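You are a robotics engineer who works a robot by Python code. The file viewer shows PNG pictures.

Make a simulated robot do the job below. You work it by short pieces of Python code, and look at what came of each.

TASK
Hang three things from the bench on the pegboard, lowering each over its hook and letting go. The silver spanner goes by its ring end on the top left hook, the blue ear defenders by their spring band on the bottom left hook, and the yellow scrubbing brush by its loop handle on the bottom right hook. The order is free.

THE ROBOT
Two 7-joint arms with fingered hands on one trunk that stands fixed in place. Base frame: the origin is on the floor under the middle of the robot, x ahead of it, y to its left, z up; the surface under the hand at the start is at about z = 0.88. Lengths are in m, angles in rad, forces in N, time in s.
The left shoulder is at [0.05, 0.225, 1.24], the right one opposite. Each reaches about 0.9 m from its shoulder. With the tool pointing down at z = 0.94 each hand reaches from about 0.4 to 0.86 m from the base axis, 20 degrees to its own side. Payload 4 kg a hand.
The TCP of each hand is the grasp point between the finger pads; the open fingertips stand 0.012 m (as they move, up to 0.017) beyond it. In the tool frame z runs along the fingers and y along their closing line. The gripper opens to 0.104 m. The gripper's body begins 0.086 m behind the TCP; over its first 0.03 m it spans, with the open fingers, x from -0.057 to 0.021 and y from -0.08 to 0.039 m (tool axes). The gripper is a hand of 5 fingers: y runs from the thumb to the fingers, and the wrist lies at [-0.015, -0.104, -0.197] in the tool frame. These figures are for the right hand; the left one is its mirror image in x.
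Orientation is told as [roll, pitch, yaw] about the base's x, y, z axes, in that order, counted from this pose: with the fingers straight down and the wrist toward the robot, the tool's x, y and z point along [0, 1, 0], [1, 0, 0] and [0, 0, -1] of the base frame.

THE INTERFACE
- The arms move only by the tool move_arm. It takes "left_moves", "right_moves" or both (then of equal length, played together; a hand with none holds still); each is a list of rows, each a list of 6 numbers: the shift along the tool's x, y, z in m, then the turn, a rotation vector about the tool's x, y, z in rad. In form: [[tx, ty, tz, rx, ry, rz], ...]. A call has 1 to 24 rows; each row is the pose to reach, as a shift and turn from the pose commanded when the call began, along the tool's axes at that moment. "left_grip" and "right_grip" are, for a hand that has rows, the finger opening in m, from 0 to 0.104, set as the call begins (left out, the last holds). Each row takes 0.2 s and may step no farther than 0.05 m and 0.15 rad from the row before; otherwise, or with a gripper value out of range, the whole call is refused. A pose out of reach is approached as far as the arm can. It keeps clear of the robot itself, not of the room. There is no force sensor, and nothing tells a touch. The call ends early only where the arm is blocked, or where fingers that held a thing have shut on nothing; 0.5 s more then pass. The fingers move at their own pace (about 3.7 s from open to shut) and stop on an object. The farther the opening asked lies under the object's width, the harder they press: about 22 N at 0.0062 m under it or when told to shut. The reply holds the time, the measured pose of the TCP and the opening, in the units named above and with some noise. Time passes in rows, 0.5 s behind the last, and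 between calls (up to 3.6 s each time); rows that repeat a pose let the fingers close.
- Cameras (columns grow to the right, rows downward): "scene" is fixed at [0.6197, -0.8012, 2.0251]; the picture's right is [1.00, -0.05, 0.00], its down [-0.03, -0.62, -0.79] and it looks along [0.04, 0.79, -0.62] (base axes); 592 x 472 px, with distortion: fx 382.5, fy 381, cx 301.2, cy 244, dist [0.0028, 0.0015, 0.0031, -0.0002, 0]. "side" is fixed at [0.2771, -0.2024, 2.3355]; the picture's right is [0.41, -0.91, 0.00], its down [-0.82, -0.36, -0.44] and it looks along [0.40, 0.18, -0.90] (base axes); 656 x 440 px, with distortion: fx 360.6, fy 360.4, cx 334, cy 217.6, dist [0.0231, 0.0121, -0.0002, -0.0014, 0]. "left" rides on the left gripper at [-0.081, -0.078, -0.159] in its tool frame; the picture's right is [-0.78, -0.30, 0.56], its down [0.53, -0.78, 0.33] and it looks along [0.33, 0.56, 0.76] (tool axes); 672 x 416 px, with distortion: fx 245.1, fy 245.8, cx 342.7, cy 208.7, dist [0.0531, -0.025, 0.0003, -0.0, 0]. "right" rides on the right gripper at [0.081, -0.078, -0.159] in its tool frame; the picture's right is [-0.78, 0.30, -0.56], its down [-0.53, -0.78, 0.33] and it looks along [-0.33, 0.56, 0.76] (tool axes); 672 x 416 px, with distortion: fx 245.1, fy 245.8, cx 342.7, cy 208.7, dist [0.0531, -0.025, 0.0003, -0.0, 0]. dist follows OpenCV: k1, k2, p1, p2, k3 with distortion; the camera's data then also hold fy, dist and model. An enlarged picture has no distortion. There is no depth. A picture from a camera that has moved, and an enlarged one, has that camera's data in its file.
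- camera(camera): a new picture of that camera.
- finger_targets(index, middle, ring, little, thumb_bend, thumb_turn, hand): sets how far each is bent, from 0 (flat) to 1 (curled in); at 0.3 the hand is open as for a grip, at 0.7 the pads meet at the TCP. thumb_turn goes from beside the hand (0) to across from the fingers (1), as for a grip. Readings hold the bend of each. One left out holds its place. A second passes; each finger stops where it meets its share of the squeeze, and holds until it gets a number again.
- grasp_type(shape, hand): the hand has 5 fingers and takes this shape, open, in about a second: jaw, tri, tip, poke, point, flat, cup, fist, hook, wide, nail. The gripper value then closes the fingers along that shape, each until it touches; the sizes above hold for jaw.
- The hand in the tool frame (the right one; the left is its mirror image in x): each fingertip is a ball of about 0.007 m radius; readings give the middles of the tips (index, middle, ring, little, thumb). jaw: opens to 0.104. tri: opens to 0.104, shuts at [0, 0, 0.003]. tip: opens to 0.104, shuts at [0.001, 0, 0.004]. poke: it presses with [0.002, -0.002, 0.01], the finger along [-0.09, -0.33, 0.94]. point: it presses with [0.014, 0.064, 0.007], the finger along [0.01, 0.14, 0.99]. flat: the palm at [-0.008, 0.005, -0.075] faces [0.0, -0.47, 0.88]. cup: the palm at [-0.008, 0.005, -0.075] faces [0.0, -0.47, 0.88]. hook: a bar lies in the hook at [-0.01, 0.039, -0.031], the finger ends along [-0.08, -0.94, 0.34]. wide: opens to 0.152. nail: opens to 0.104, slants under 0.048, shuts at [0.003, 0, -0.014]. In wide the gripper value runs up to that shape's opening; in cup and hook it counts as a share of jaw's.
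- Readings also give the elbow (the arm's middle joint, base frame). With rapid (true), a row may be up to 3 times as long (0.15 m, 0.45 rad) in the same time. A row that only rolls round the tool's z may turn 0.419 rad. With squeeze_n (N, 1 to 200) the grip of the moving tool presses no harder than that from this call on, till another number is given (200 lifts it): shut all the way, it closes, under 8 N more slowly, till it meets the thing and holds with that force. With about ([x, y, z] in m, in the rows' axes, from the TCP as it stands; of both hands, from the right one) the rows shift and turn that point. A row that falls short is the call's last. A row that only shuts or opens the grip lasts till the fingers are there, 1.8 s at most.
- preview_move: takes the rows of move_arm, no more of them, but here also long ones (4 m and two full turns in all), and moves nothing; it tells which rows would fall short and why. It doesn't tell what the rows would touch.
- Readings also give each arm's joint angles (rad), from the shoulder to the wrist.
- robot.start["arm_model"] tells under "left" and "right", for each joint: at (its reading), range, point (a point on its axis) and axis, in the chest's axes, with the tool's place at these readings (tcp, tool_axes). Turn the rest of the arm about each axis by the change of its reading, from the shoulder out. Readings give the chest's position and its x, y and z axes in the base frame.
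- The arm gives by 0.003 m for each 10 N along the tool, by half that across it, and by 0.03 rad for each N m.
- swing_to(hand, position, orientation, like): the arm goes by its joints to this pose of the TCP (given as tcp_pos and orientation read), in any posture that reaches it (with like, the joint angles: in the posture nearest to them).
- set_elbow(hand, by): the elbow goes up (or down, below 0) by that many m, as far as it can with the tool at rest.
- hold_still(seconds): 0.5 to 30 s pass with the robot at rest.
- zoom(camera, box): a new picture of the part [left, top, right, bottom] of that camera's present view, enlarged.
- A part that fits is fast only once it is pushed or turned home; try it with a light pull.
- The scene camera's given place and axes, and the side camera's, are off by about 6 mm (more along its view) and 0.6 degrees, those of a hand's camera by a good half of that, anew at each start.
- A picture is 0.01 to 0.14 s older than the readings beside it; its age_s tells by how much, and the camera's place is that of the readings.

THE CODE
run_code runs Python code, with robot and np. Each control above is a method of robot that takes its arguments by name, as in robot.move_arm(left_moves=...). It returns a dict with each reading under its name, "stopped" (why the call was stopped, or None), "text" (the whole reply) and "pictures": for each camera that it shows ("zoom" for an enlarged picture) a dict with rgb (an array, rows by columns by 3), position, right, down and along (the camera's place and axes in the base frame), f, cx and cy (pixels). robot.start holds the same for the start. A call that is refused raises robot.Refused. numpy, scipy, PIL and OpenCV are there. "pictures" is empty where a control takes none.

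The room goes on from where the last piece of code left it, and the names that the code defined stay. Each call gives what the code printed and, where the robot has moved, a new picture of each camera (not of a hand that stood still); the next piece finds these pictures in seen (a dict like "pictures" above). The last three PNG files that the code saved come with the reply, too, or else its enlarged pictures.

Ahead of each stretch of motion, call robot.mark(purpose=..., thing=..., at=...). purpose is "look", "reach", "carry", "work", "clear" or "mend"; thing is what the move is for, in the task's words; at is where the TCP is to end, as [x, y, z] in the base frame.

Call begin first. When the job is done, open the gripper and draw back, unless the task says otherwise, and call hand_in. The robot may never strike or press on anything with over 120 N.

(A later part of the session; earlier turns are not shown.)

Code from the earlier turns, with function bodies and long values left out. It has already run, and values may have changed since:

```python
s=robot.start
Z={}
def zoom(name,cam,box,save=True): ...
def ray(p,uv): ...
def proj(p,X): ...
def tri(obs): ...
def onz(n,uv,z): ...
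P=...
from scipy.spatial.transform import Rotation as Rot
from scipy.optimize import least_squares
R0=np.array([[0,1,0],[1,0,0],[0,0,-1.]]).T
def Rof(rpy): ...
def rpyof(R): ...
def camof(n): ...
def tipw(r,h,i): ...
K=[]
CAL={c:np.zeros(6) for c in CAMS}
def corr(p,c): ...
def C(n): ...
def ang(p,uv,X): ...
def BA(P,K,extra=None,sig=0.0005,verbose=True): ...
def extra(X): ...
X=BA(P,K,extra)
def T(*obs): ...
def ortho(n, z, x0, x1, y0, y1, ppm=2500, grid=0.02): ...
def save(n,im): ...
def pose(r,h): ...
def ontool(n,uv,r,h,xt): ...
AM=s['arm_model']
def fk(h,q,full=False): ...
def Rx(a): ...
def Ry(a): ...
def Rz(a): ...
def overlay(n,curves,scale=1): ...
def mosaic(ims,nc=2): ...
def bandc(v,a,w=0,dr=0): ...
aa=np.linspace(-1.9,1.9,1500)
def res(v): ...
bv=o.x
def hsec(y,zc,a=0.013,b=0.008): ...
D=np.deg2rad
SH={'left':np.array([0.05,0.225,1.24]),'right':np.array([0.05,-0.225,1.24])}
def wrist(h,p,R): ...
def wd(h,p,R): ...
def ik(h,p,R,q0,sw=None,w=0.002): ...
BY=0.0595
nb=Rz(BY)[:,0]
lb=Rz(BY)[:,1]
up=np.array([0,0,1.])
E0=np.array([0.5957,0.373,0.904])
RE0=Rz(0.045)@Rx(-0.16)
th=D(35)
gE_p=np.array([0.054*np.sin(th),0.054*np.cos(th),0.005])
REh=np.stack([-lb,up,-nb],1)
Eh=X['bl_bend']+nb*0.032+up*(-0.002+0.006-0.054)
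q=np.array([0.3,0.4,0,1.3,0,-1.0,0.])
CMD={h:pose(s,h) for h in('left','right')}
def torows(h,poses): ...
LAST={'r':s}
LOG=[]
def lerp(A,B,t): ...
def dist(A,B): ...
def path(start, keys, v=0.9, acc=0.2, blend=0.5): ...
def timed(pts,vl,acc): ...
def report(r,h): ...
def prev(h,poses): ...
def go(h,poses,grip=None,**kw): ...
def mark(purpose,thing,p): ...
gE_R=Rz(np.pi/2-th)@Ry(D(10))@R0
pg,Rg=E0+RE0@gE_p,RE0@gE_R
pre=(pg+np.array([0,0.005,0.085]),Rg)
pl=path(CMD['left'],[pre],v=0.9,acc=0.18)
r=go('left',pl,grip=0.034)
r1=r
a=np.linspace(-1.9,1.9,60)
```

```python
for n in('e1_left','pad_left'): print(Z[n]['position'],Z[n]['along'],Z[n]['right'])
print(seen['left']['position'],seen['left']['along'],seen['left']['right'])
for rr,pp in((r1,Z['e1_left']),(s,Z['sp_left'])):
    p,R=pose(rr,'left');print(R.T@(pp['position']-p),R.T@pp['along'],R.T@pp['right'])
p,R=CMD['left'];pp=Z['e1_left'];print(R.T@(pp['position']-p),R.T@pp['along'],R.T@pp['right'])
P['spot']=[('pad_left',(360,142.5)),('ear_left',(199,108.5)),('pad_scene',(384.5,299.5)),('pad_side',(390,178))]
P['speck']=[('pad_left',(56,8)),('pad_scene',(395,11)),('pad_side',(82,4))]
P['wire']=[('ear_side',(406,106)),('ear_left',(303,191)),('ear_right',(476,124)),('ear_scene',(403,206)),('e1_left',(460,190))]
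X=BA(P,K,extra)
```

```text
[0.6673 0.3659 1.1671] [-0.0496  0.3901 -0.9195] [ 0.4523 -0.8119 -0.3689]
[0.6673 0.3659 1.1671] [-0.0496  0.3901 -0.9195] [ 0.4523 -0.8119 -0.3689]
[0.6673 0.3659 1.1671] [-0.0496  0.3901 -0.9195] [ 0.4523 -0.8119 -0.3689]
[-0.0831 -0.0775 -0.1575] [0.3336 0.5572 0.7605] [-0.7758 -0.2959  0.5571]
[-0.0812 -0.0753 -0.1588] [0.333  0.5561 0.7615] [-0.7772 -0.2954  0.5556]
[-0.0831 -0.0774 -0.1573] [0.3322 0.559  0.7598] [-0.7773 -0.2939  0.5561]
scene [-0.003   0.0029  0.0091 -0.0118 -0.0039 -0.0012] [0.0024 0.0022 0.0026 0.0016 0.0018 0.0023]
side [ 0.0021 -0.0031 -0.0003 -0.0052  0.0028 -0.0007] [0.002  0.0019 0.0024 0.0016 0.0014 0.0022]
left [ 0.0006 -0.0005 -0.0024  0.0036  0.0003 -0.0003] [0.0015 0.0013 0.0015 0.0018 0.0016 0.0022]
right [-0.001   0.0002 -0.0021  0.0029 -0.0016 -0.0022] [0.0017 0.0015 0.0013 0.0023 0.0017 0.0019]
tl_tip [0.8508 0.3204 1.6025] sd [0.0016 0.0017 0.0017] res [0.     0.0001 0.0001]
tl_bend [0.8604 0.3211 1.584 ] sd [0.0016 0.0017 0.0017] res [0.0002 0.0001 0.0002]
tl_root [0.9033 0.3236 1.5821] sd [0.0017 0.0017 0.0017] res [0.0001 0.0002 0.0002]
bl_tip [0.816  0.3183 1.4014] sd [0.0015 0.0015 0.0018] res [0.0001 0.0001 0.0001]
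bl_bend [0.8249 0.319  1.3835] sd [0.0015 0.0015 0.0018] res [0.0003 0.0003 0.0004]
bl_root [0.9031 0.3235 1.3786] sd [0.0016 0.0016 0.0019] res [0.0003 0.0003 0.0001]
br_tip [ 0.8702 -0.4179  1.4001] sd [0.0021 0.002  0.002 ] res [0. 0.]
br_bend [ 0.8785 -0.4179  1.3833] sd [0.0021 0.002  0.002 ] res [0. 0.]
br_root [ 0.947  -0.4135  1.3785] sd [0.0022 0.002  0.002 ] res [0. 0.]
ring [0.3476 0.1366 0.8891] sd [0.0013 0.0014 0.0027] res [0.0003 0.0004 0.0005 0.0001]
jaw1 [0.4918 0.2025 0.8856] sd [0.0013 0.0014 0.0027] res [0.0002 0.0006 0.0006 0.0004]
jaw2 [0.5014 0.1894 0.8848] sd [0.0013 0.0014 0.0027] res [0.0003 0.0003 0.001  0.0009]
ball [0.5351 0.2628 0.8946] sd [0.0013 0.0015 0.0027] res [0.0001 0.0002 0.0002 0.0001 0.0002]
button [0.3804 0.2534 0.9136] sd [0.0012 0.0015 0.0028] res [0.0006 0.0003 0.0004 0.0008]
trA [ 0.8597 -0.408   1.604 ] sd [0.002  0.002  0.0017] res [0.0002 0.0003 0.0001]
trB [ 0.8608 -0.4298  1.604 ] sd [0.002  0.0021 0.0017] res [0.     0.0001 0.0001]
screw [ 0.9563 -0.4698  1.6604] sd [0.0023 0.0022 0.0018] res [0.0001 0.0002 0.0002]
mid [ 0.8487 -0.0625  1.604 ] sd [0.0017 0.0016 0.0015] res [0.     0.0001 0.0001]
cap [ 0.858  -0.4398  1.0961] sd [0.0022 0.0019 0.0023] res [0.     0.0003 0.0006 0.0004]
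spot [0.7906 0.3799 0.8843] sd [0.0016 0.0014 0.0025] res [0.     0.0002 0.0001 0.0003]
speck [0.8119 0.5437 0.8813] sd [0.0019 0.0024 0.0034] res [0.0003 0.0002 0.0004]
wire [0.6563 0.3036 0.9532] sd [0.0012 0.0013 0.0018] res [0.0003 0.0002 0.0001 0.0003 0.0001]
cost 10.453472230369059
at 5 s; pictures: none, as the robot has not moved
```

```python
A_=np.stack([[-0.7768,-0.2951,0.5563],np.cross([0.3329,0.5574,0.7606],[-0.7768,-0.2951,0.5563]),[0.3329,0.5574,0.7606]],1)
U,_,Vt=np.linalg.svd(A_);A_=U@Vt
M_=np.diag([-1,1,1.])
CT={'left':(np.array([-0.081,-0.078,-0.159]),A_),'right':(np.array([0.081,-0.078,-0.159]),M_@A_@M_)}
def setcam(p,h,tp):
    p['position']=tp[0]+tp[1]@CT[h][0];p['right'],p['down'],p['along']=(tp[1]@CT[h][1]).T;p['tool']=tp
def now(h): return lerp(CMD[h],pose(LAST['r'],h),0.5)
for n in Z:
    h=camof(n)
    if h in CT: setcam(Z[n],h,now(h) if n in('e1_left','pad_left') else fk(h,AM[h]['at']))
def zoom(name,cam,box,sv=True):
    p=robot.zoom(camera=cam,box=[int(b) for b in box])['pictures']['zoom'];Z[name]=p
    if cam in CT: setcam(p,cam,now(cam))
    if sv: save(name,p['rgb'])
    return p
def full(cam):
    p=dict(s['pictures'][cam])
    if cam in CT: setcam(p,cam,now(cam))
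    return corr(p,CAL[cam])
def zat(name,Xw,half,sv=False):
    cam=camof(name);p=full(cam);u,v=proj(p,Xw)[0];H,W=p['rgb'].shape[:2]
    hp=max(half*p['f']/((Xw-p['position'])@p['along']),14);wp=hp*W/H
    return zoom(name,cam,[max(0,u-wp),max(0,v-hp),min(W,u+wp),min(H,v+hp)],sv)
X=BA(P,K,extra)
pg=E0+RE0@gE_p+np.array([0,0,0.001])
pl=path(CMD['left'],[(pg,Rg)],v=0.45,acc=0.15)
r=go('left',pl)
r=go('left',[CMD['left']],grip=0.0)
```

```text
scene [-0.003   0.0032  0.0103 -0.0113 -0.0049 -0.0008] [0.0024 0.0022 0.0026 0.0016 0.0018 0.0023]
side [ 0.0023 -0.0025 -0.     -0.0053  0.0018 -0.001 ] [0.002  0.0019 0.0024 0.0016 0.0014 0.0022]
left [ 0.0013 -0.0011 -0.002   0.0017  0.      0.    ] [0.0015 0.0013 0.0015 0.0018 0.0016 0.0022]
right [-0.0011  0.0002 -0.0018  0.0013 -0.0018 -0.0041] [0.0017 0.0015 0.0013 0.0022 0.0017 0.0019]
tl_tip [0.8498 0.3208 1.6023] sd [0.0016 0.0017 0.0016] res [0. 0. 0.]
tl_bend [0.8593 0.3215 1.5838] sd [0.0016 0.0017 0.0017] res [0.0002 0.     0.0001]
tl_root [0.9022 0.3241 1.5819] sd [0.0017 0.0017 0.0017] res [0.0002 0.0002 0.0002]
bl_tip [0.8148 0.3189 1.4011] sd [0.0015 0.0015 0.0018] res [0.0001 0.0001 0.0001]
bl_bend [0.8237 0.3195 1.3833] sd [0.0015 0.0015 0.0018] res [0.0003 0.0003 0.0003]
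bl_root [0.9019 0.3241 1.3784] sd [0.0016 0.0016 0.0019] res [0.0003 0.0003 0.0001]
br_tip [ 0.8692 -0.417   1.3998] sd [0.0021 0.002  0.002 ] res [0. 0.]
br_bend [ 0.8775 -0.4171  1.383 ] sd [0.0021 0.002  0.002 ] res [0. 0.]
br_root [ 0.9459 -0.4126  1.3783] sd [0.0022 0.002  0.002 ] res [0. 0.]
ring [0.3464 0.137  0.8899] sd [0.0013 0.0014 0.0027] res [0.0002 0.0005 0.0006 0.0001]
jaw1 [0.4905 0.203  0.8862] sd [0.0013 0.0014 0.0027] res [0.0002 0.0006 0.0006 0.0004]
jaw2 [0.5001 0.19   0.8854] sd [0.0013 0.0014 0.0027] res [0.0003 0.0003 0.001  0.001 ]
ball [0.5337 0.2633 0.8952] sd [0.0013 0.0015 0.0027] res [0.0001 0.0002 0.0002 0.0001 0.0002]
button [0.3791 0.2537 0.9144] sd [0.0013 0.0015 0.0028] res [0.0007 0.0004 0.0004 0.0008]
trA [ 0.8588 -0.4073  1.6035] sd [0.002  0.002  0.0017] res [0.0002 0.0003 0.0001]
trB [ 0.8599 -0.4292  1.6035] sd [0.002  0.0021 0.0017] res [0.0001 0.0001 0.0001]
screw [ 0.9554 -0.4691  1.6599] sd [0.0023 0.0023 0.0018] res [0.0001 0.0002 0.0002]
mid [ 0.8479 -0.062   1.6036] sd [0.0017 0.0016 0.0015] res [0.     0.0001 0.0001]
cap [ 0.8569 -0.4386  1.096 ] sd [0.0022 0.0019 0.0023] res [0.     0.0002 0.0004 0.0003]
spot [0.789  0.3807 0.8846] sd [0.0016 0.0014 0.0025] res [0.0001 0.0001 0.0002 0.0003]
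speck [0.8102 0.5446 0.8814] sd [0.0019 0.0024 0.0034] res [0.0002 0.0002 0.0004]
wire [0.6548 0.3042 0.9536] sd [0.0013 0.0012 0.0018] res [0.0003 0.0001 0.0002 0.0003 0.0002]
cost 10.229604291431428
t 6.6 stopped None tcp [0.6246 0.4187 0.903 ] err [-0.     -0.0001  0.0001] rot err [ 0.0052 -0.0024  0.0006]
 gap 0.033 bend [0.57, 0.57, 0.57, 0.57, 0.57, 1.0] 
 tips [[-0.0061, 0.0239, 0.004], [0.0104, 0.0236, 0.0035], [0.0274, 0.0244, -0.0002], [0.0428, 0.0267, -0.0116], [0.0002, -0.0243, 0.0035]] 
 q [1.688, 0.883, -2.145, 1.295, 1.412, -0.997, 1.555] elbow [0.281, 0.486, 1.2564]
t 8.5 stopped None tcp [0.6244 0.4186 0.9029] err [-0.0002 -0.0002  0.    ] rot err [ 0.0069 -0.0035 -0.0014]
 gap 0.0017 bend [0.69, 0.7, 0.72, 0.72, 0.66, 1.0] 
 tips [[-0.0015, 0.0068, 0.0037], [0.0098, 0.0071, 0.0042], [0.0274, 0.001, -0.0004], [0.0422, 0.0032, -0.0125], [0.0007, -0.0114, 0.0025]] 
 q [1.688, 0.883, -2.147, 1.297, 1.41, -0.997, 1.555] elbow [0.281, 0.486, 1.2564]
at 8 s; pictures: scene, left, side
```

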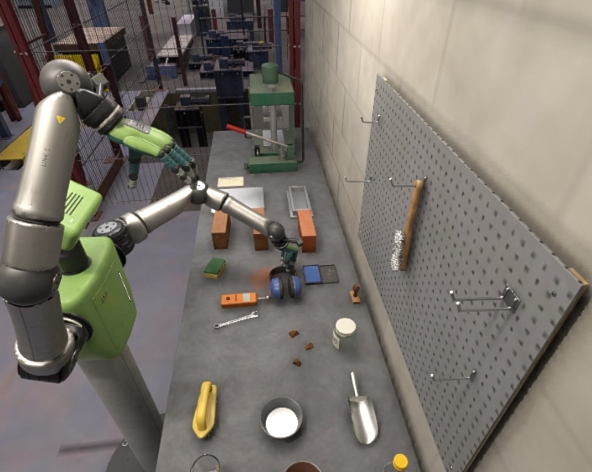

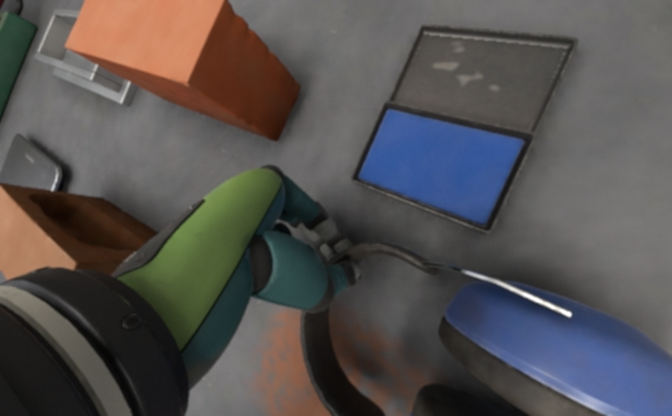

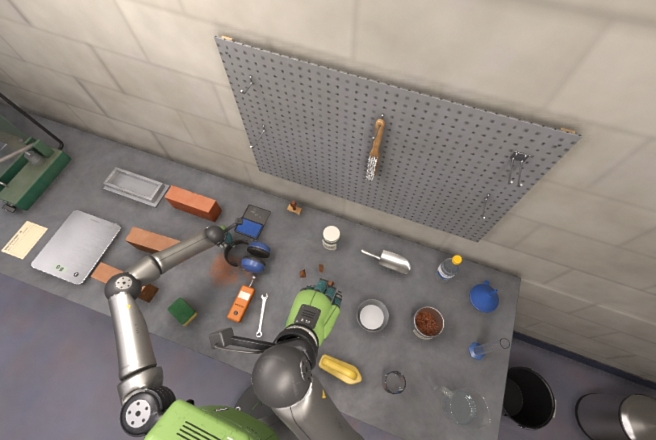

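```python
zoom('g_left','left',[280,190,460,310],False);zat('g_scene',np.array([0.6,0.36,0.92]),0.1);zat('g_side',np.array([0.6,0.36,0.92]),0.1);zat('g_right',np.array([0.6,0.37,0.92]),0.09)
save('o',mosaic([Z[n]['rgb'] for n in('g_left','g_right','g_scene','g_side')]))
```

```text
at 8 s; pictures: o.png
```

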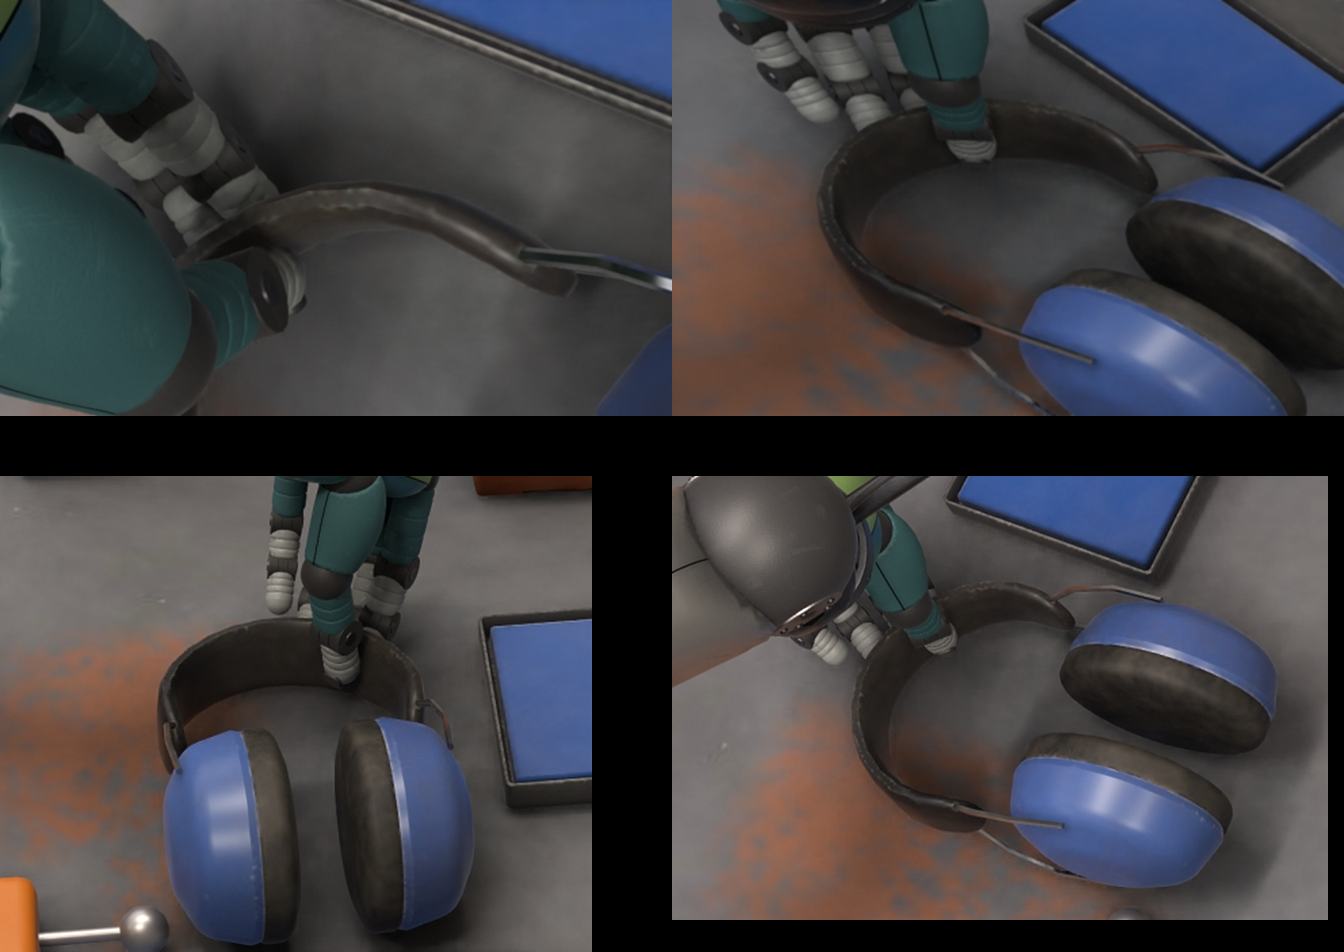

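```python
# object model in its own frame, from the resting pictures
o=least_squares(res,bv,diff_step=1e-3);bv=o.x;print(bv)
w1=T(('ear_side',(306,305)),('ear_left',(366,328)),('ear_right',(298,263)),('ear_scene',(164,224)))[0];w2=X['wire']
E0=np.array([0.5943,0.373,0.905])
W_o=(np.array([w1,w2])-E0)@RE0;edge_o=(bandc(bv,aa)-E0)@RE0
def fitE(wobs,eobs,init):
    def f(v):
        R=Rot.from_rotvec(v[3:]).as_matrix()@init[1];p=init[0]+v[:3];r=[]
        for i,n,uv in wobs: r+=list(proj(C(n),p+R@W_o[i])[0]-uv)
        for n,pts in eobs.items():
            uv=proj(C(n),p+edge_o@R.T)
            for q_ in pts: r.append(np.min(np.linalg.norm(uv-q_,axis=1)))
        return r+list(v[:3]/0.02)+list(v[3:]/0.3)
    o=least_squares(f,np.full(6,1e-3),diff_step=None,x_scale=[.01]*3+[.1]*3);print(np.round(o.fun,1))
    return init[0]+o.x[:3],Rot.from_rotvec(o.x[3:]).as_matrix()@init[1]
Ep,ER=fitE([(0,'g_side',(390,350)),(0,'g_right',(423,362)),(0,'g_scene',(179,295)),(1,'g_side',(490,123)),(1,'g_right',(612,186)),(1,'g_scene',(451,271))],
 {'g_side':[(320,108),(193,190),(182,235),(197,282),(235,317)],'g_right':[(350,104),(195,125),(152,180),(163,235),(205,280)],'g_scene':[(172,185),(215,154),(270,142),(385,165)]},(E0,RE0))
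print(Ep-E0,Rot.from_matrix(ER@RE0.T).as_rotvec(degrees=True))
tp=now('left');hE=(ER.T@(tp[0]-Ep),ER.T@tp[1]);print(hE)
def toolE(p,R): return p+R@hE[0],R@hE[1]
Eh=X['bl_bend']+nb*0.032+up*(-0.002+0.005-0.054)
Epre=Eh-nb*0.105+up*0.035
k1=toolE(Ep+np.array([0.0,-0.01,0.09]),Rx(D(18))@ER)
k2=toolE(np.array([0.66,0.33,1.25]),Rz(D(-50))@Rx(D(78)))
k3=toolE(Epre,REh)
pl=path(CMD['left'],[k1,k2,k3],v=0.75,acc=0.15)
prev('left',pl)
def sim(h,pl,q):
    for p,R in pl:
        q,e,el=ik(h,p,R,np.array(q));print(p,np.round(q,2),round(e,4),round(wd(h,p,R),3))
sim('left',pl+[toolE(Eh+0.035*up,REh),toolE(Eh,REh)],r['left_joint angles'])
```

```text
[ 0.5938  0.3762  0.9206  0.0544  0.0526 -0.0848]
[ 5.4 -2.  -6.5  1.5  3.6 -1.9  3.7 -0.9  0.5  4.4  4.  -3.2  0.1  2.6  2.9  1.   1.5  2.   1.6  1.   4.7  2.   1.9  0.1  2.6  1.7  0.1 -0.2  0.3
  0.   0.2  0.2]
[ 0.0022 -0.0045  0.0065] [0.5123 2.6301 3.995 ]
(array([ 0.034 ,  0.0472, -0.0002]), array([[-0.772 ,  0.6311, -0.0754],
       [ 0.6347,  0.7594, -0.1431],
       [-0.0331, -0.1583, -0.9868]]))
Traceback (most recent call last):
  File "code24", line 28, in <module>
    prev('left',pl)
    ~~~~^^^^^^^^^^^
  File "code19", line 31, in prev
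    print(len(poses),'rows:',robot.preview_move(**{h+'_moves':torows(h,poses)})['text'])
                             ~~~~~~~~~~~~~~~~~~^^^^^^^^^^^^^^^^^^^^^^^^^^^^^^^^
Refused: the rows must be a list of 1 to 24 entries
at 8 s; pictures: none, as the robot has not moved
```

```python
def sim(h,pl,q):
    for p,R in pl:
        q,e,el=ik(h,p,R,np.array(q));print(p,np.round(q,2),round(e,4),round(wd(h,p,R),3))
k1=toolE(Ep+np.array([0.0,-0.01,0.10]),Rx(D(18))@ER)
k2=toolE(np.array([0.65,0.33,1.25]),Rz(D(-45))@Rx(D(65)))
pl=path(CMD['left'],[k1,k2,k3],v=0.82,acc=0.18)
print(len(pl))
sim('left',pl+[toolE(Eh+0.035*up,REh),toolE(Eh,REh)],r['left_joint angles'])
prev('left',pl[:24])
prev('left',pl[1::2]+[toolE(Eh+0.035*up,REh),toolE(Eh,REh)])
```

```text
25
[0.6246 0.4185 0.9071] [ 1.7   0.89 -2.15  1.31  1.41 -1.01  1.56] 0.0 0.564
[0.6246 0.4174 0.9198] [ 1.73  0.88 -2.16  1.33  1.38 -1.05  1.59] 0.0 0.559
[0.6246 0.4156 0.941 ] [ 1.78  0.87 -2.17  1.37  1.34 -1.11  1.62] 0.0 0.552
[0.6248 0.4128 0.9706] [ 1.85  0.85 -2.19  1.42  1.29 -1.2   1.65] 0.0 0.543
[0.6277 0.4068 1.0053] [ 1.92  0.82 -2.21  1.47  1.23 -1.28  1.67] 0.0 0.532
[0.6322 0.3995 1.037 ] [ 1.98  0.8  -2.22  1.52  1.16 -1.34  1.67] 0.0 0.521
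[0.6373 0.3917 1.0661] [ 2.03  0.77 -2.24  1.56  1.1  -1.37  1.65] 0.0 0.511
[0.6427 0.3839 1.0936] [ 2.07  0.75 -2.25  1.6   1.04 -1.4   1.63] 0.0 0.502
[0.6483 0.3759 1.12  ] [ 2.12  0.73 -2.27  1.64  0.98 -1.41  1.59] 0.0 0.494
[0.654  0.3678 1.1456] [ 2.16  0.71 -2.28  1.67  0.91 -1.41  1.56] 0.0 0.486
[0.6599 0.3597 1.1707] [ 2.2   0.69 -2.3   1.7   0.85 -1.4   1.52] 0.0 0.479
[0.666  0.3517 1.1955] [ 2.23  0.68 -2.31  1.73  0.78 -1.39  1.48] 0.0 0.473
[0.6725 0.3438 1.22  ] [ 2.27  0.68 -2.33  1.75  0.71 -1.35  1.44] 0.0 0.467
[0.6793 0.336  1.244 ] [ 2.3   0.68 -2.34  1.77  0.63 -1.31  1.4 ] 0.0 0.462
[0.6864 0.3284 1.2676] [ 2.33  0.69 -2.35  1.79  0.55 -1.25  1.37] 0.0 0.458
[0.694  0.321  1.2904] [ 2.36  0.7  -2.36  1.79  0.46 -1.18  1.34] 0.0 0.456
[0.702  0.314  1.3122] [ 2.38  0.72 -2.37  1.79  0.36 -1.09  1.33] 0.0 0.456
[0.7105 0.3074 1.3326] [ 2.39  0.75 -2.37  1.78  0.25 -0.99  1.33] 0.0 0.459
[0.7194 0.3014 1.3513] [ 2.38  0.79 -2.35  1.76  0.13 -0.88  1.36] 0.0 0.465
[0.7286 0.2959 1.3686] [ 2.35  0.82 -2.31  1.72 -0.02 -0.76  1.41] 0.0 0.475
[0.7373 0.2907 1.385 ] [ 2.31  0.85 -2.26  1.67 -0.18 -0.65  1.48] 0.0 0.487
[0.7442 0.2866 1.3979] [ 2.26  0.88 -2.19  1.62 -0.33 -0.55  1.56] 0.0 0.499
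[0.7491 0.2836 1.4071] [ 2.21  0.89 -2.12  1.57 -0.46 -0.48  1.63] 0.0 0.509
[0.752  0.2819 1.4126] [ 2.17  0.9  -2.06  1.54 -0.54 -0.44  1.69] 0.0 0.515
[0.753  0.2812 1.4145] [ 2.16  0.9  -2.04  1.53 -0.58 -0.42  1.71] 0.0 0.518
[0.8578 0.2875 1.4145] [ 1.96  0.63 -1.94  0.98 -1.2  -0.28  2.35] 0.0 0.619
[0.8578 0.2875 1.3795] [ 1.92  0.65 -1.95  1.03 -1.16 -0.35  2.31] 0.0 0.612
24 rows: every row is in reach
left fingertips at the last pose, as now bent (base frame): [[0.758, 0.278, 1.417], [0.758, 0.286, 1.424], [0.752, 0.302, 1.43], [0.741, 0.311, 1.443], [0.752, 0.289, 1.404]]
14 rows: every row is in reach
left fingertips at the last pose, as now bent (base frame): [[0.864, 0.283, 1.384], [0.864, 0.292, 1.391], [0.858, 0.308, 1.398], [0.847, 0.317, 1.41], [0.858, 0.295, 1.371]]
at 8 s; pictures: scene, side
```

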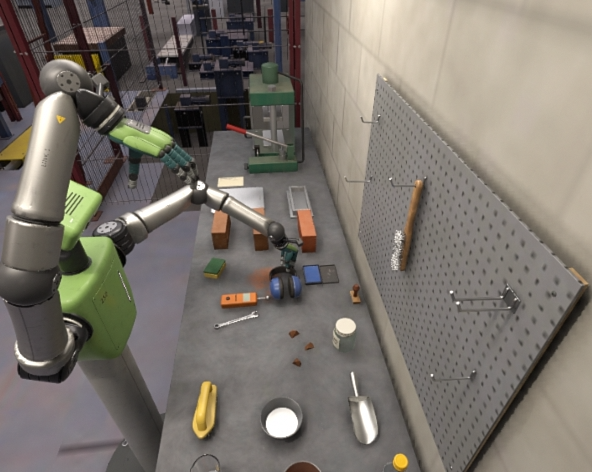

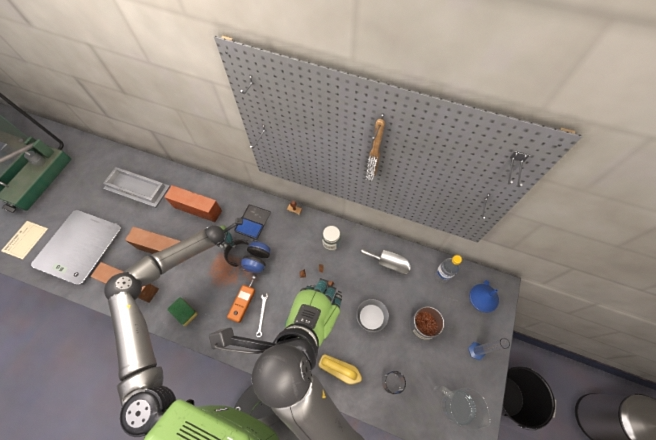

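```python
k3=toolE(Epre,Rot.from_rotvec(lb*D(6)).as_matrix()@REh)
pl=path(CMD['left'],[k1,k2,k3],v=0.82,acc=0.18);print(len(pl))
mark('carry','blue ear defenders',toolE(Eh,REh)[0])
r=go('left',pl)
c=Epre+nb*0.05-up*0.03
zoom('h_left','left',[200,100,672,400],False);zat('h_scene',c,0.13);zat('h_side',c,0.12)
tp=now('left');ER=tp[1]@hE[1].T;Ep=tp[0]-ER@hE[0]
def hookc(k): return np.array([X[k+'_tip'],X[k+'_bend'],X[k+'_root']])
save('o',mosaic([overlay(n,[Ep+edge_o[::30]@ER.T,[Ep+ER@W_o[0]],[Ep+ER@W_o[1]],hookc('bl')]) for n in('h_left','h_scene','h_side')]))
```

```text
24
t 13.7 stopped None tcp [0.7594 0.2839 1.4125] err [ 0.0015  0.0024 -0.0017] rot err [-0.0081 -0.0014 -0.    ]
 gap 0.0003 bend [0.69, 0.7, 0.73, 0.72, 0.66, 1.0] 
 tips [[-0.0073, 0.0073, 0.0039], [0.011, 0.0053, 0.0038], [0.0265, -0.0046, -0.0017], [0.0421, 0.0027, -0.0125], [-0.0006, -0.0116, 0.0037]] 
 q [2.084, 0.906, -1.885, 1.494, -0.168, -0.305, 1.288] elbow [0.2555, 0.4901, 1.3493]
at 14 s; pictures: scene, left, side, o.png
```

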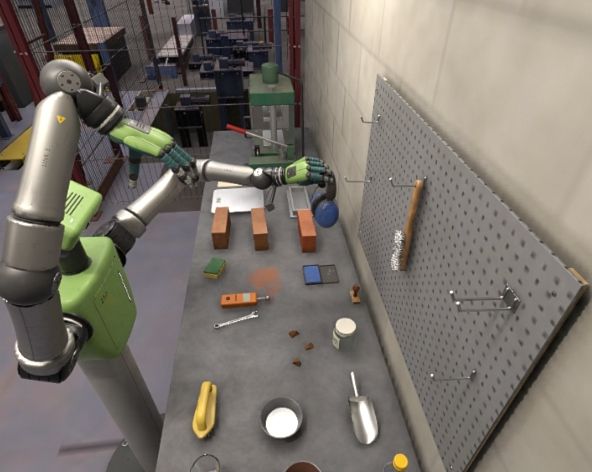

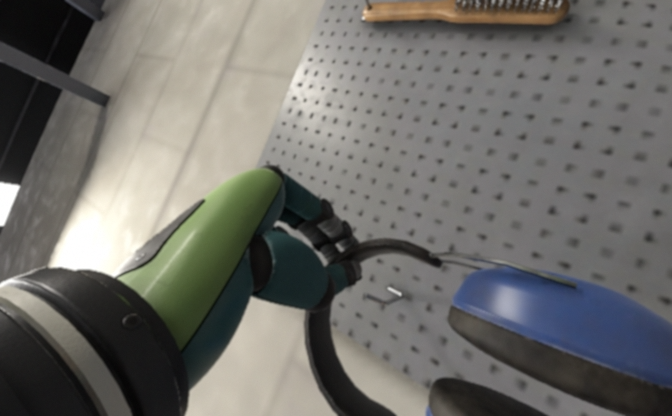

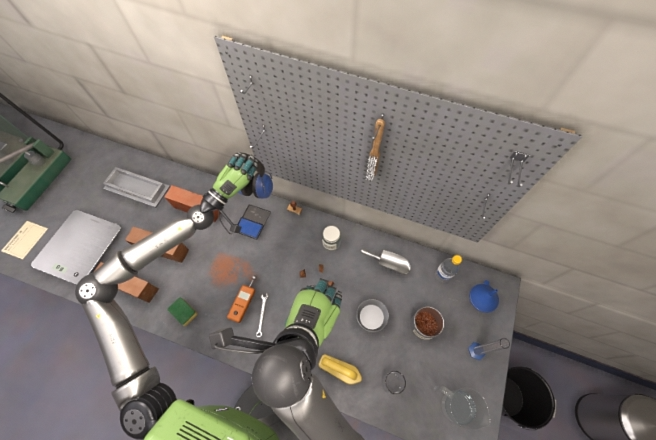

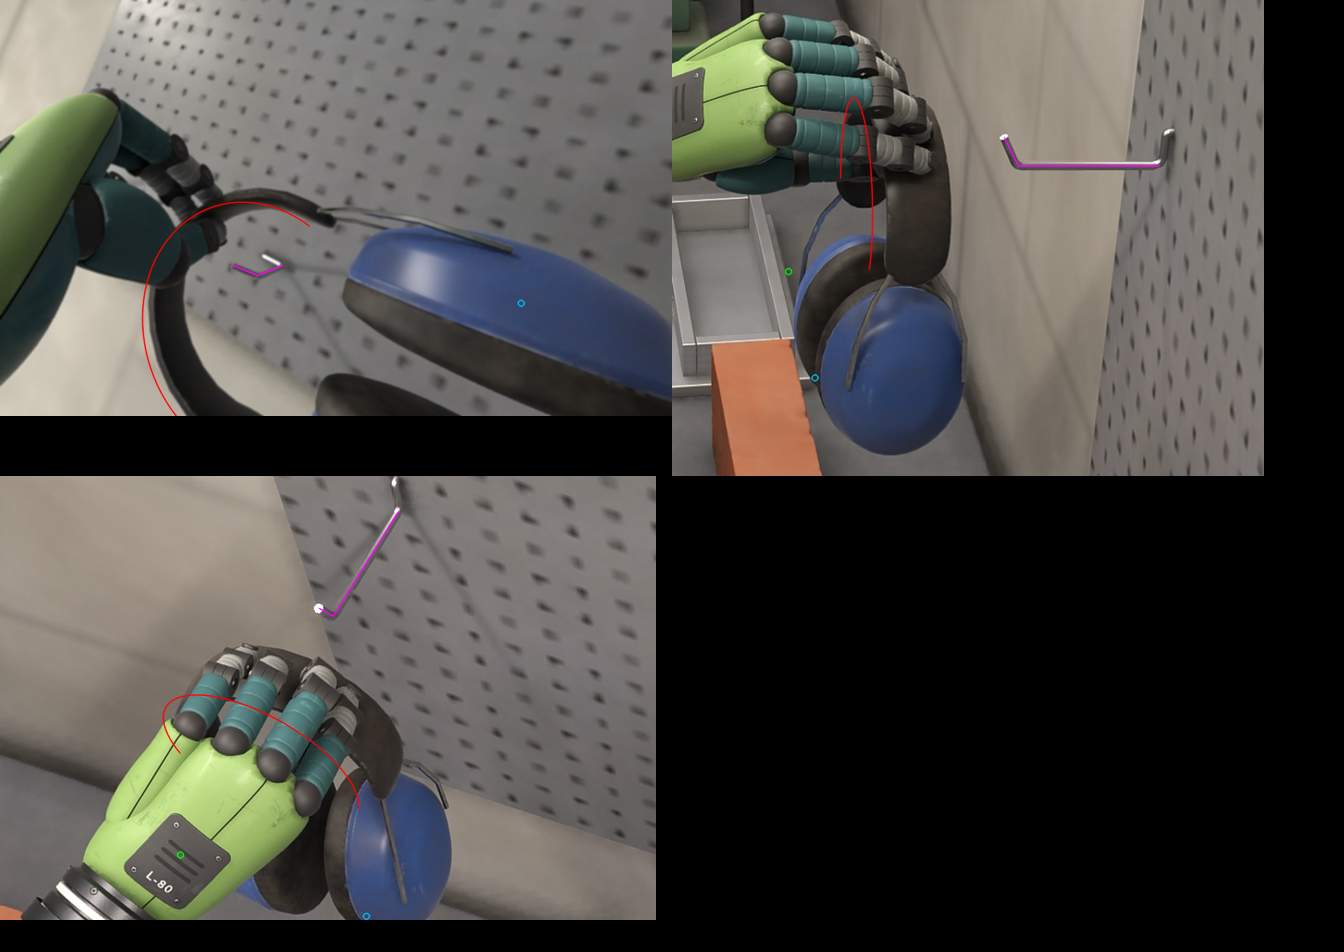

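```python
Ep,ER=fitE([(1,'h_left',(513,250)),(1,'h_scene',(177,389)),(1,'h_side',(404,426))],
 {'h_left':[(152,300),(155,345),(173,390),(260,199),(300,208)],'h_scene':[(216,185),(216,230)],'h_side':[(357,262)]},(Ep,ER))
print(Ep,Ep-Epre,Rot.from_matrix(ER@REh.T).as_rotvec(degrees=True))
zoom('h2_left','left',[290,220,450,340],False)
save('o',mosaic([overlay(n,[Ep+edge_o[::30]@ER.T,Ep+(edge_o[::30]-[0,0,0.034])@ER.T,[Ep+ER@W_o[1]],hookc('bl')]) for n in('h_left','h_scene','h_side','h2_left')]))
zat('bl2_left',X['bl_bend'],0.03);save('o2',overlay('bl2_left',[[X['bl_tip']],[X['bl_bend']],[X['bl_root']]]))
```

```text
[-1.2  0.2 -2.   1.1 -1.  -2.   1.5  0.3  1.5  2.8  2.6  2.9  7.9 11.3  0.3 -0.2 -0.2 -0.2 -0.1  0.5]
[0.7568 0.3128 1.363 ] [ 0.006  -0.0023 -0.0044] [-5.274   4.2488  7.7012]
at 14 s; pictures: o.png, o2.png
```

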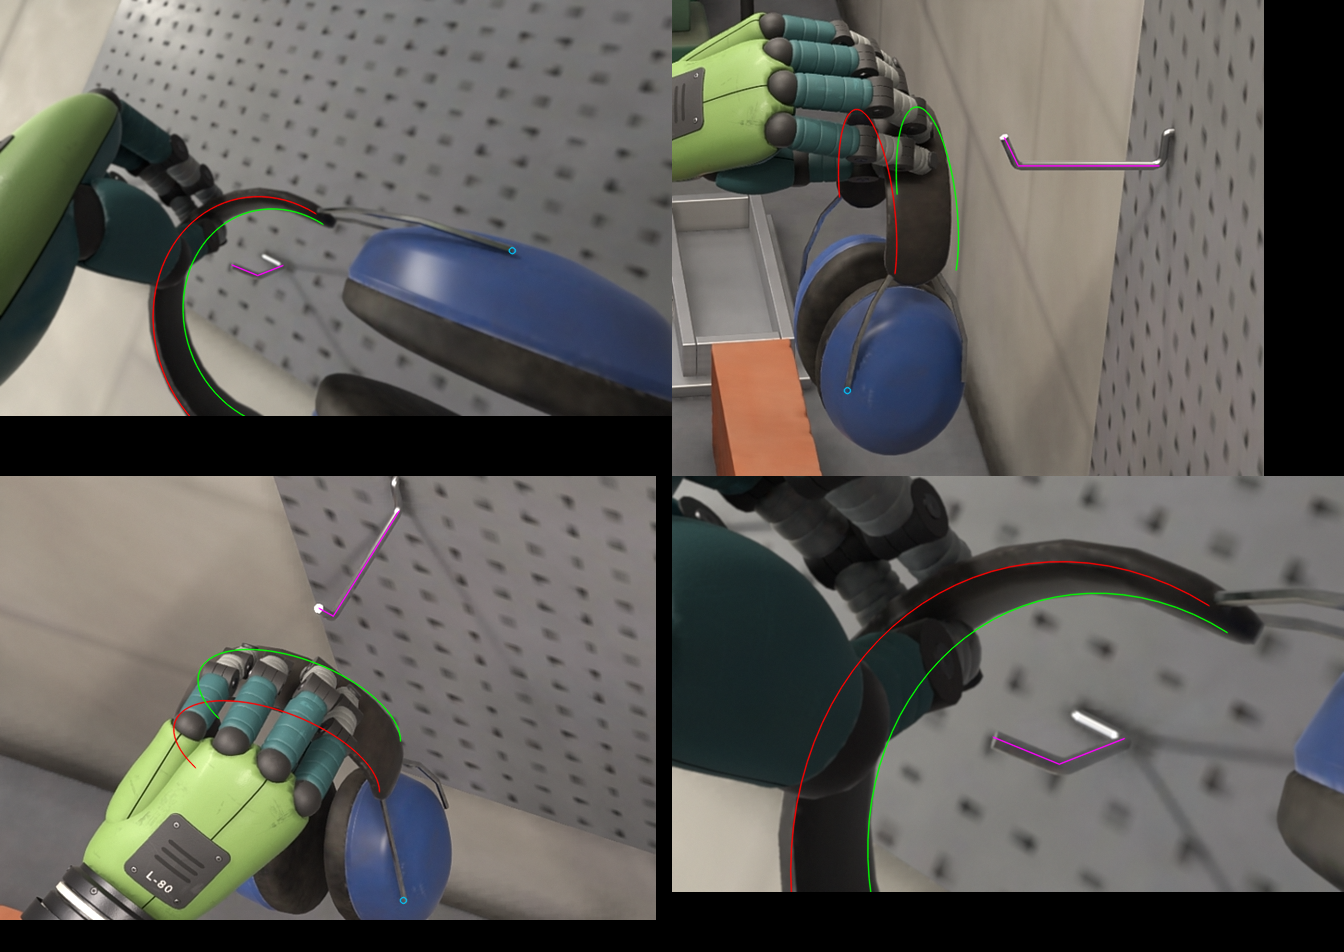

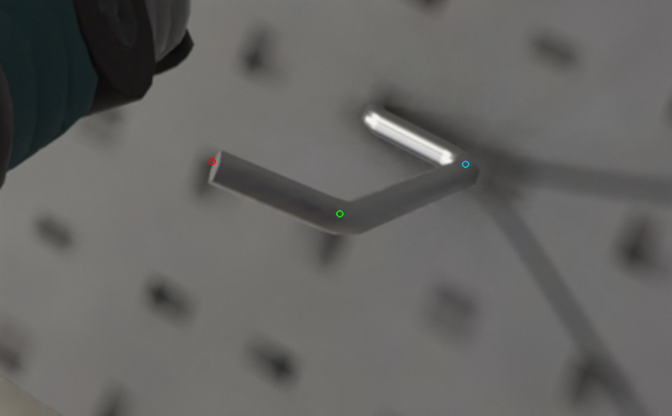

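```python
P['bl_tip'].append(('bl2_left',(216,166.5)))
wa=T(('h_left',(513,250)),('h_scene',(177,389)),('h_side',(404,426)));wb=T(('h_scene',(291,381)),('h_side',(447,332)));print(wa,wb,(wb[0]-wa[0])/np.linalg.norm(wb[0]-wa[0]),-ER[:,2])
tp=CMD['left'];hE=(ER.T@(tp[0]-Ep),ER.T@tp[1])
Eh=X['bl_bend']+nb*0.031;Eh[2]=1.334
ka=toolE(Eh-nb*0.055+up*0.034-lb*0.005,REh)
kb=toolE(Eh+up*0.034-lb*0.005,REh)
kc=toolE(Eh,REh)
pl=path(CMD['left'],[ka,kb,kc],v=[0.4,0.3,0.15],acc=0.12,blend=[0.5,0.25])
for p,R in pl: print(R.T@(X['bl_tip']-p),R.T@(X['bl_bend']-p))
sim('left',pl,r['left_joint angles']);prev('left',pl)
```

```text
(array([0.7271, 0.242 , 1.2929]), array([0.0002, 0.0012, 0.0011])) (array([0.7897, 0.2493, 1.2912]), array([0.001, 0.001])) [ 0.9929  0.1157 -0.0271] [ 0.9783  0.1887 -0.0849]
[ 0.0238 -0.0182  0.0611] [ 0.0135 -0.0294  0.074 ]
[ 0.0237 -0.0215  0.056 ] [ 0.0133 -0.0328  0.0687]
[ 0.0232 -0.0266  0.0472] [ 0.0127 -0.038   0.0596]
[ 0.0219 -0.0327  0.0335] [ 0.0111 -0.0442  0.0455]
[ 0.0196 -0.0369  0.0157] [ 0.0085 -0.0485  0.0275]
[ 0.0173 -0.0389  0.0002] [ 0.0062 -0.0505  0.0119]
[ 0.0152 -0.0402 -0.0142] [ 0.0041 -0.0518 -0.0025]
[ 0.0148 -0.0393 -0.0268] [ 0.0037 -0.0509 -0.0151]
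[ 0.0189 -0.0336 -0.0309] [ 0.0078 -0.0453 -0.0192]
[ 0.0232 -0.0279 -0.0321] [ 0.0121 -0.0395 -0.0204]
[ 0.0275 -0.0222 -0.0332] [ 0.0164 -0.0338 -0.0215]
[ 0.0316 -0.0166 -0.0343] [ 0.0205 -0.0283 -0.0226]
[ 0.0333 -0.0144 -0.0348] [ 0.0222 -0.026  -0.0231]
[0.7596 0.2814 1.4143] [ 2.08  0.9  -1.88  1.49 -0.18 -0.29  1.29] 0.0 0.527
[0.7645 0.2808 1.4145] [ 2.04  0.9  -1.84  1.46 -0.22 -0.26  1.3 ] 0.0 0.534
[0.7728 0.2799 1.415 ] [ 1.97  0.89 -1.74  1.41 -0.3  -0.19  1.3 ] 0.0 0.544
[0.7855 0.2788 1.4155] [ 1.86  0.87 -1.59  1.33 -0.39 -0.08  1.28] 0.0 0.561
[0.8026 0.2786 1.4158] [ 1.76  0.82 -1.45  1.22 -0.43  0.02  1.23] 0.0 0.58
[0.818  0.2791 1.4159] [ 1.72  0.77 -1.37  1.13 -0.45  0.08  1.19] 0.0 0.596
[0.8325 0.28   1.4159] [ 1.7   0.72 -1.32  1.04 -0.45  0.12  1.15] 0.0 0.61
[0.8449 0.2811 1.4135] [ 1.68  0.67 -1.28  0.97 -0.46  0.16  1.12] 0.0 0.621
[0.8478 0.2823 1.406 ] [ 1.65  0.67 -1.25  0.96 -0.46  0.17  1.09] 0.0 0.622
[0.8477 0.2834 1.3989] [ 1.63  0.67 -1.23  0.97 -0.46  0.17  1.08] 0.0 0.621
[0.8476 0.2845 1.3917] [ 1.61  0.68 -1.2   0.98 -0.46  0.17  1.06] 0.0 0.62
[0.8476 0.2855 1.3847] [ 1.59  0.68 -1.18  0.98 -0.46  0.17  1.04] 0.0 0.618
[0.8476 0.2859 1.3819] [ 1.58  0.68 -1.18  0.99 -0.46  0.17  1.04] 0.0 0.618
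13 rows: every row is in reach
left fingertips at the last pose, as now bent (base frame): [[0.852, 0.276, 1.381], [0.854, 0.29, 1.393], [0.849, 0.308, 1.398], [0.841, 0.314, 1.415], [0.85, 0.294, 1.372]]
at 14 s; pictures: scene, side
```

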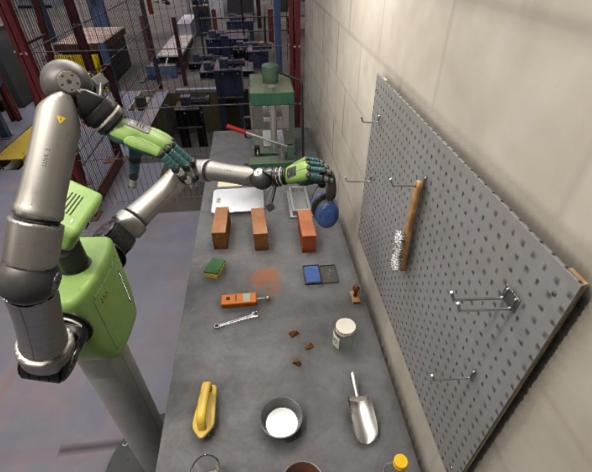

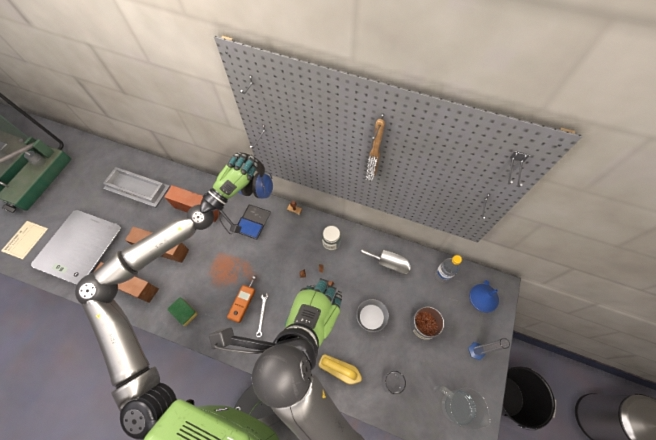

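```python
REh2=Rz(D(-1))@Rot.from_rotvec(nb*D(4.5)).as_matrix()@ER
top=X['bl_bend']+nb*0.032;top[2]=1.384
Eh=top-REh2@np.array([0,0.050,0])
ka=toolE(Eh-nb*0.055+up*0.032-lb*0.004,REh2)
kb=toolE(Eh+up*0.032-lb*0.004,REh2)
kc=toolE(Eh,REh2)
pl=path(CMD['left'],[ka,kb,kc],v=[0.4,0.3,0.15],acc=0.12,blend=[0.5,0.22])
sim('left',pl,r['left_joint angles']);prev('left',pl)
r=go('left',pl)
c=Eh+up*0.01
zoom('h_left','left',[260,190,480,380],False);zat('h_scene',c,0.10);zat('h_side',c,0.10)
tp=CMD['left'];ER=tp[1]@hE[1].T;Ep=tp[0]-ER@hE[0]
save('o',mosaic([overlay(n,[hookc('bl')]) for n in('h_left','h_scene','h_side')]))
```

```text
[0.7608 0.2813 1.4143] [ 2.09  0.9  -1.89  1.48 -0.17 -0.3   1.28] 0.0 0.528
[0.7695 0.2805 1.4144] [ 2.08  0.88 -1.89  1.44 -0.18 -0.27  1.28] 0.0 0.537
[0.7841 0.2794 1.4146] [ 2.05  0.84 -1.87  1.37 -0.2  -0.23  1.28] 0.0 0.552
[0.8019 0.2789 1.4147] [ 2.02  0.8  -1.84  1.28 -0.23 -0.17  1.28] 0.0 0.569
[0.8181 0.2793 1.4148] [ 1.98  0.76 -1.79  1.2  -0.26 -0.13  1.28] 0.0 0.585
[0.833  0.2801 1.4148] [ 1.94  0.72 -1.74  1.11 -0.28 -0.09  1.27] 0.0 0.599
[0.8472 0.2811 1.4141] [ 1.9   0.68 -1.69  1.02 -0.31 -0.04  1.26] 0.0 0.612
[0.8529 0.2822 1.4074] [ 1.86  0.66 -1.65  1.   -0.33 -0.03  1.25] 0.0 0.616
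[0.8529 0.2832 1.4001] [ 1.84  0.67 -1.62  1.01 -0.34 -0.03  1.24] 0.0 0.615
[0.8528 0.2841 1.3928] [ 1.81  0.68 -1.6   1.02 -0.35 -0.04  1.23] 0.0 0.613
[0.8528 0.285  1.3857] [ 1.79  0.69 -1.57  1.03 -0.36 -0.04  1.22] 0.0 0.612
[0.8527 0.2853 1.3828] [ 1.78  0.69 -1.56  1.03 -0.37 -0.04  1.22] 0.0 0.611
12 rows: every row is in reach
left fingertips at the last pose, as now bent (base frame): [[0.859, 0.276, 1.382], [0.859, 0.291, 1.393], [0.852, 0.308, 1.399], [0.845, 0.313, 1.416], [0.853, 0.293, 1.373]]
t 16.4 stopped None tcp [0.8525 0.2861 1.3831] err [-0.0002  0.0008  0.0003] rot err [ 0.0028 -0.0012  0.0019]
 gap 0.0002 bend [0.68, 0.7, 0.73, 0.72, 0.67, 1.0] 
 tips [[-0.0042, 0.0079, 0.0054], [0.0109, 0.0045, 0.0049], [0.0265, -0.0046, -0.0017], [0.0421, 0.0027, -0.0125], [0.0004, -0.0113, 0.0026]] 
 q [1.78, 0.691, -1.557, 1.033, -0.342, -0.042, 1.187] elbow [0.326, 0.4333, 1.2999]
at 16 s; pictures: scene, left, side, o.png
```

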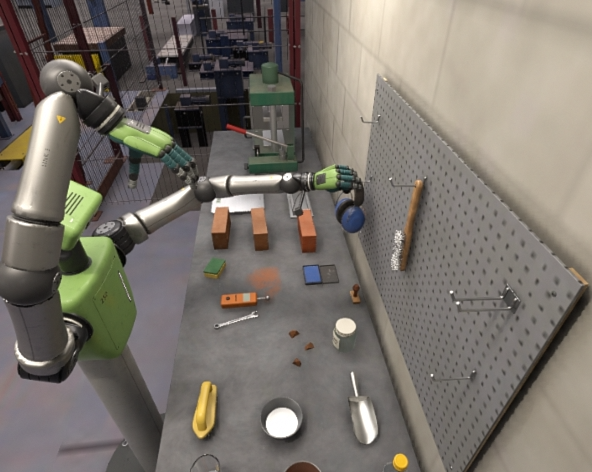

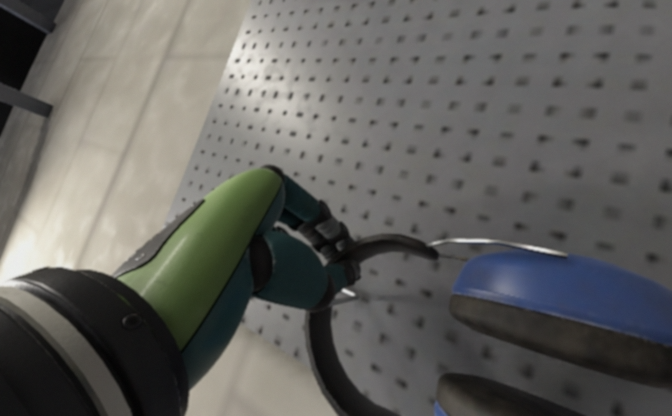

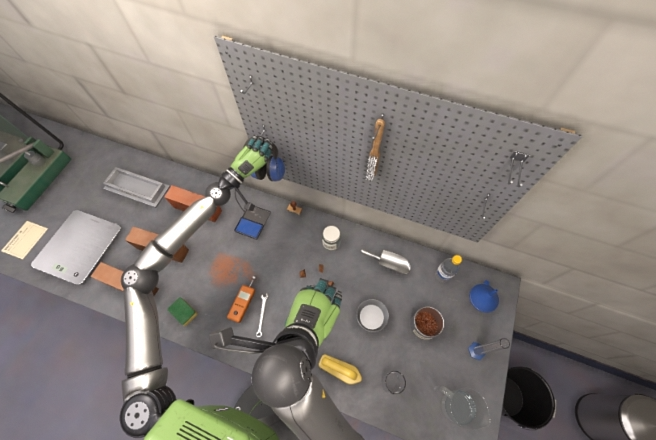

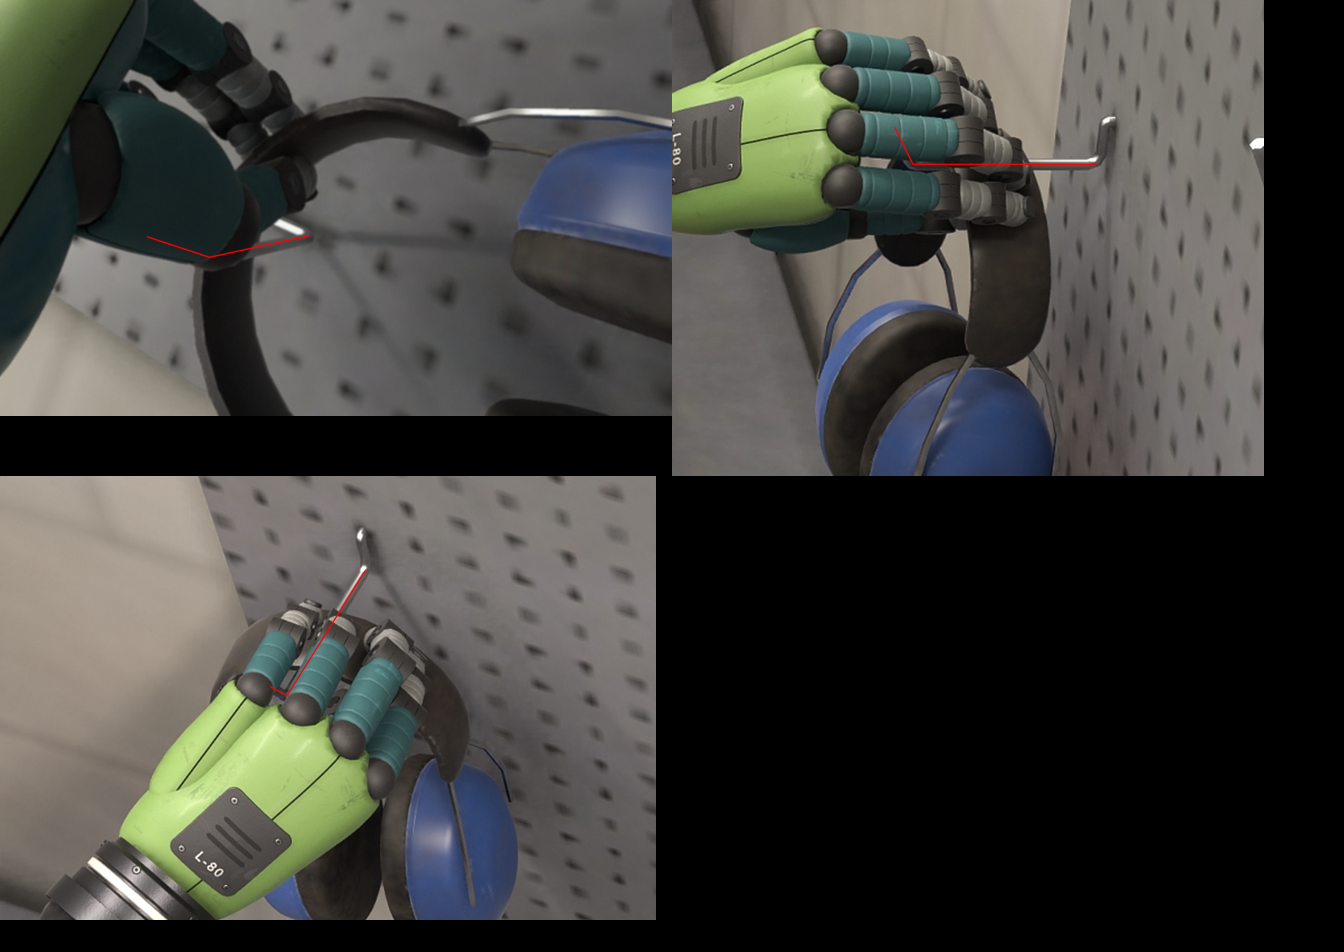

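```python
p,R=CMD['left'];back=(p-nb*0.10+up*0.008-lb*0.004,R)
mark('clear','blue ear defenders',back[0])
r=go('left',[CMD['left']],grip=0.04)
r=go('left',path(CMD['left'],[back],v=0.5,acc=0.15))
c=Eh-up*0.02
zoom('h_left','left',[260,150,560,400],False);zat('h_scene',c,0.12);zat('h_side',c,0.11)
save('o',mosaic([Z[n]['rgb'] for n in('h_left','h_scene','h_side')]))
```

```text
t 18.0 stopped None tcp [0.8539 0.2844 1.3818] err [ 0.0012 -0.0009 -0.001 ] rot err [0.002  0.0008 0.0018]
 gap 0.0382 bend [0.54, 0.54, 0.55, 0.55, 0.55, 1.0] 
 tips [[-0.0058, 0.0269, 0.0039], [0.01, 0.027, 0.0049], [0.0267, 0.0266, 0.0008], [0.0418, 0.0285, -0.0116], [-0.0003, -0.0277, 0.0026]] 
 q [1.782, 0.689, -1.56, 1.031, -0.34, -0.042, 1.187] elbow [0.3251, 0.4301, 1.3017]
t 19.9 stopped None tcp [0.7533 0.2749 1.3892] err [ 0.0001 -0.0005 -0.0016] rot err [0.002  0.0008 0.0018]
 gap 0.0382 bend [0.54, 0.54, 0.55, 0.55, 0.55, 1.0] 
 tips [[-0.0058, 0.0269, 0.0039], [0.01, 0.027, 0.0049], [0.0267, 0.0266, 0.0008], [0.0418, 0.0285, -0.0116], [-0.0003, -0.0277, 0.0026]] 
 q [2.061, 0.927, -1.89, 1.538, -0.208, -0.295, 1.241] elbow [0.2515, 0.4935, 1.3397]
at 20 s; pictures: scene, left, side, o.png
```

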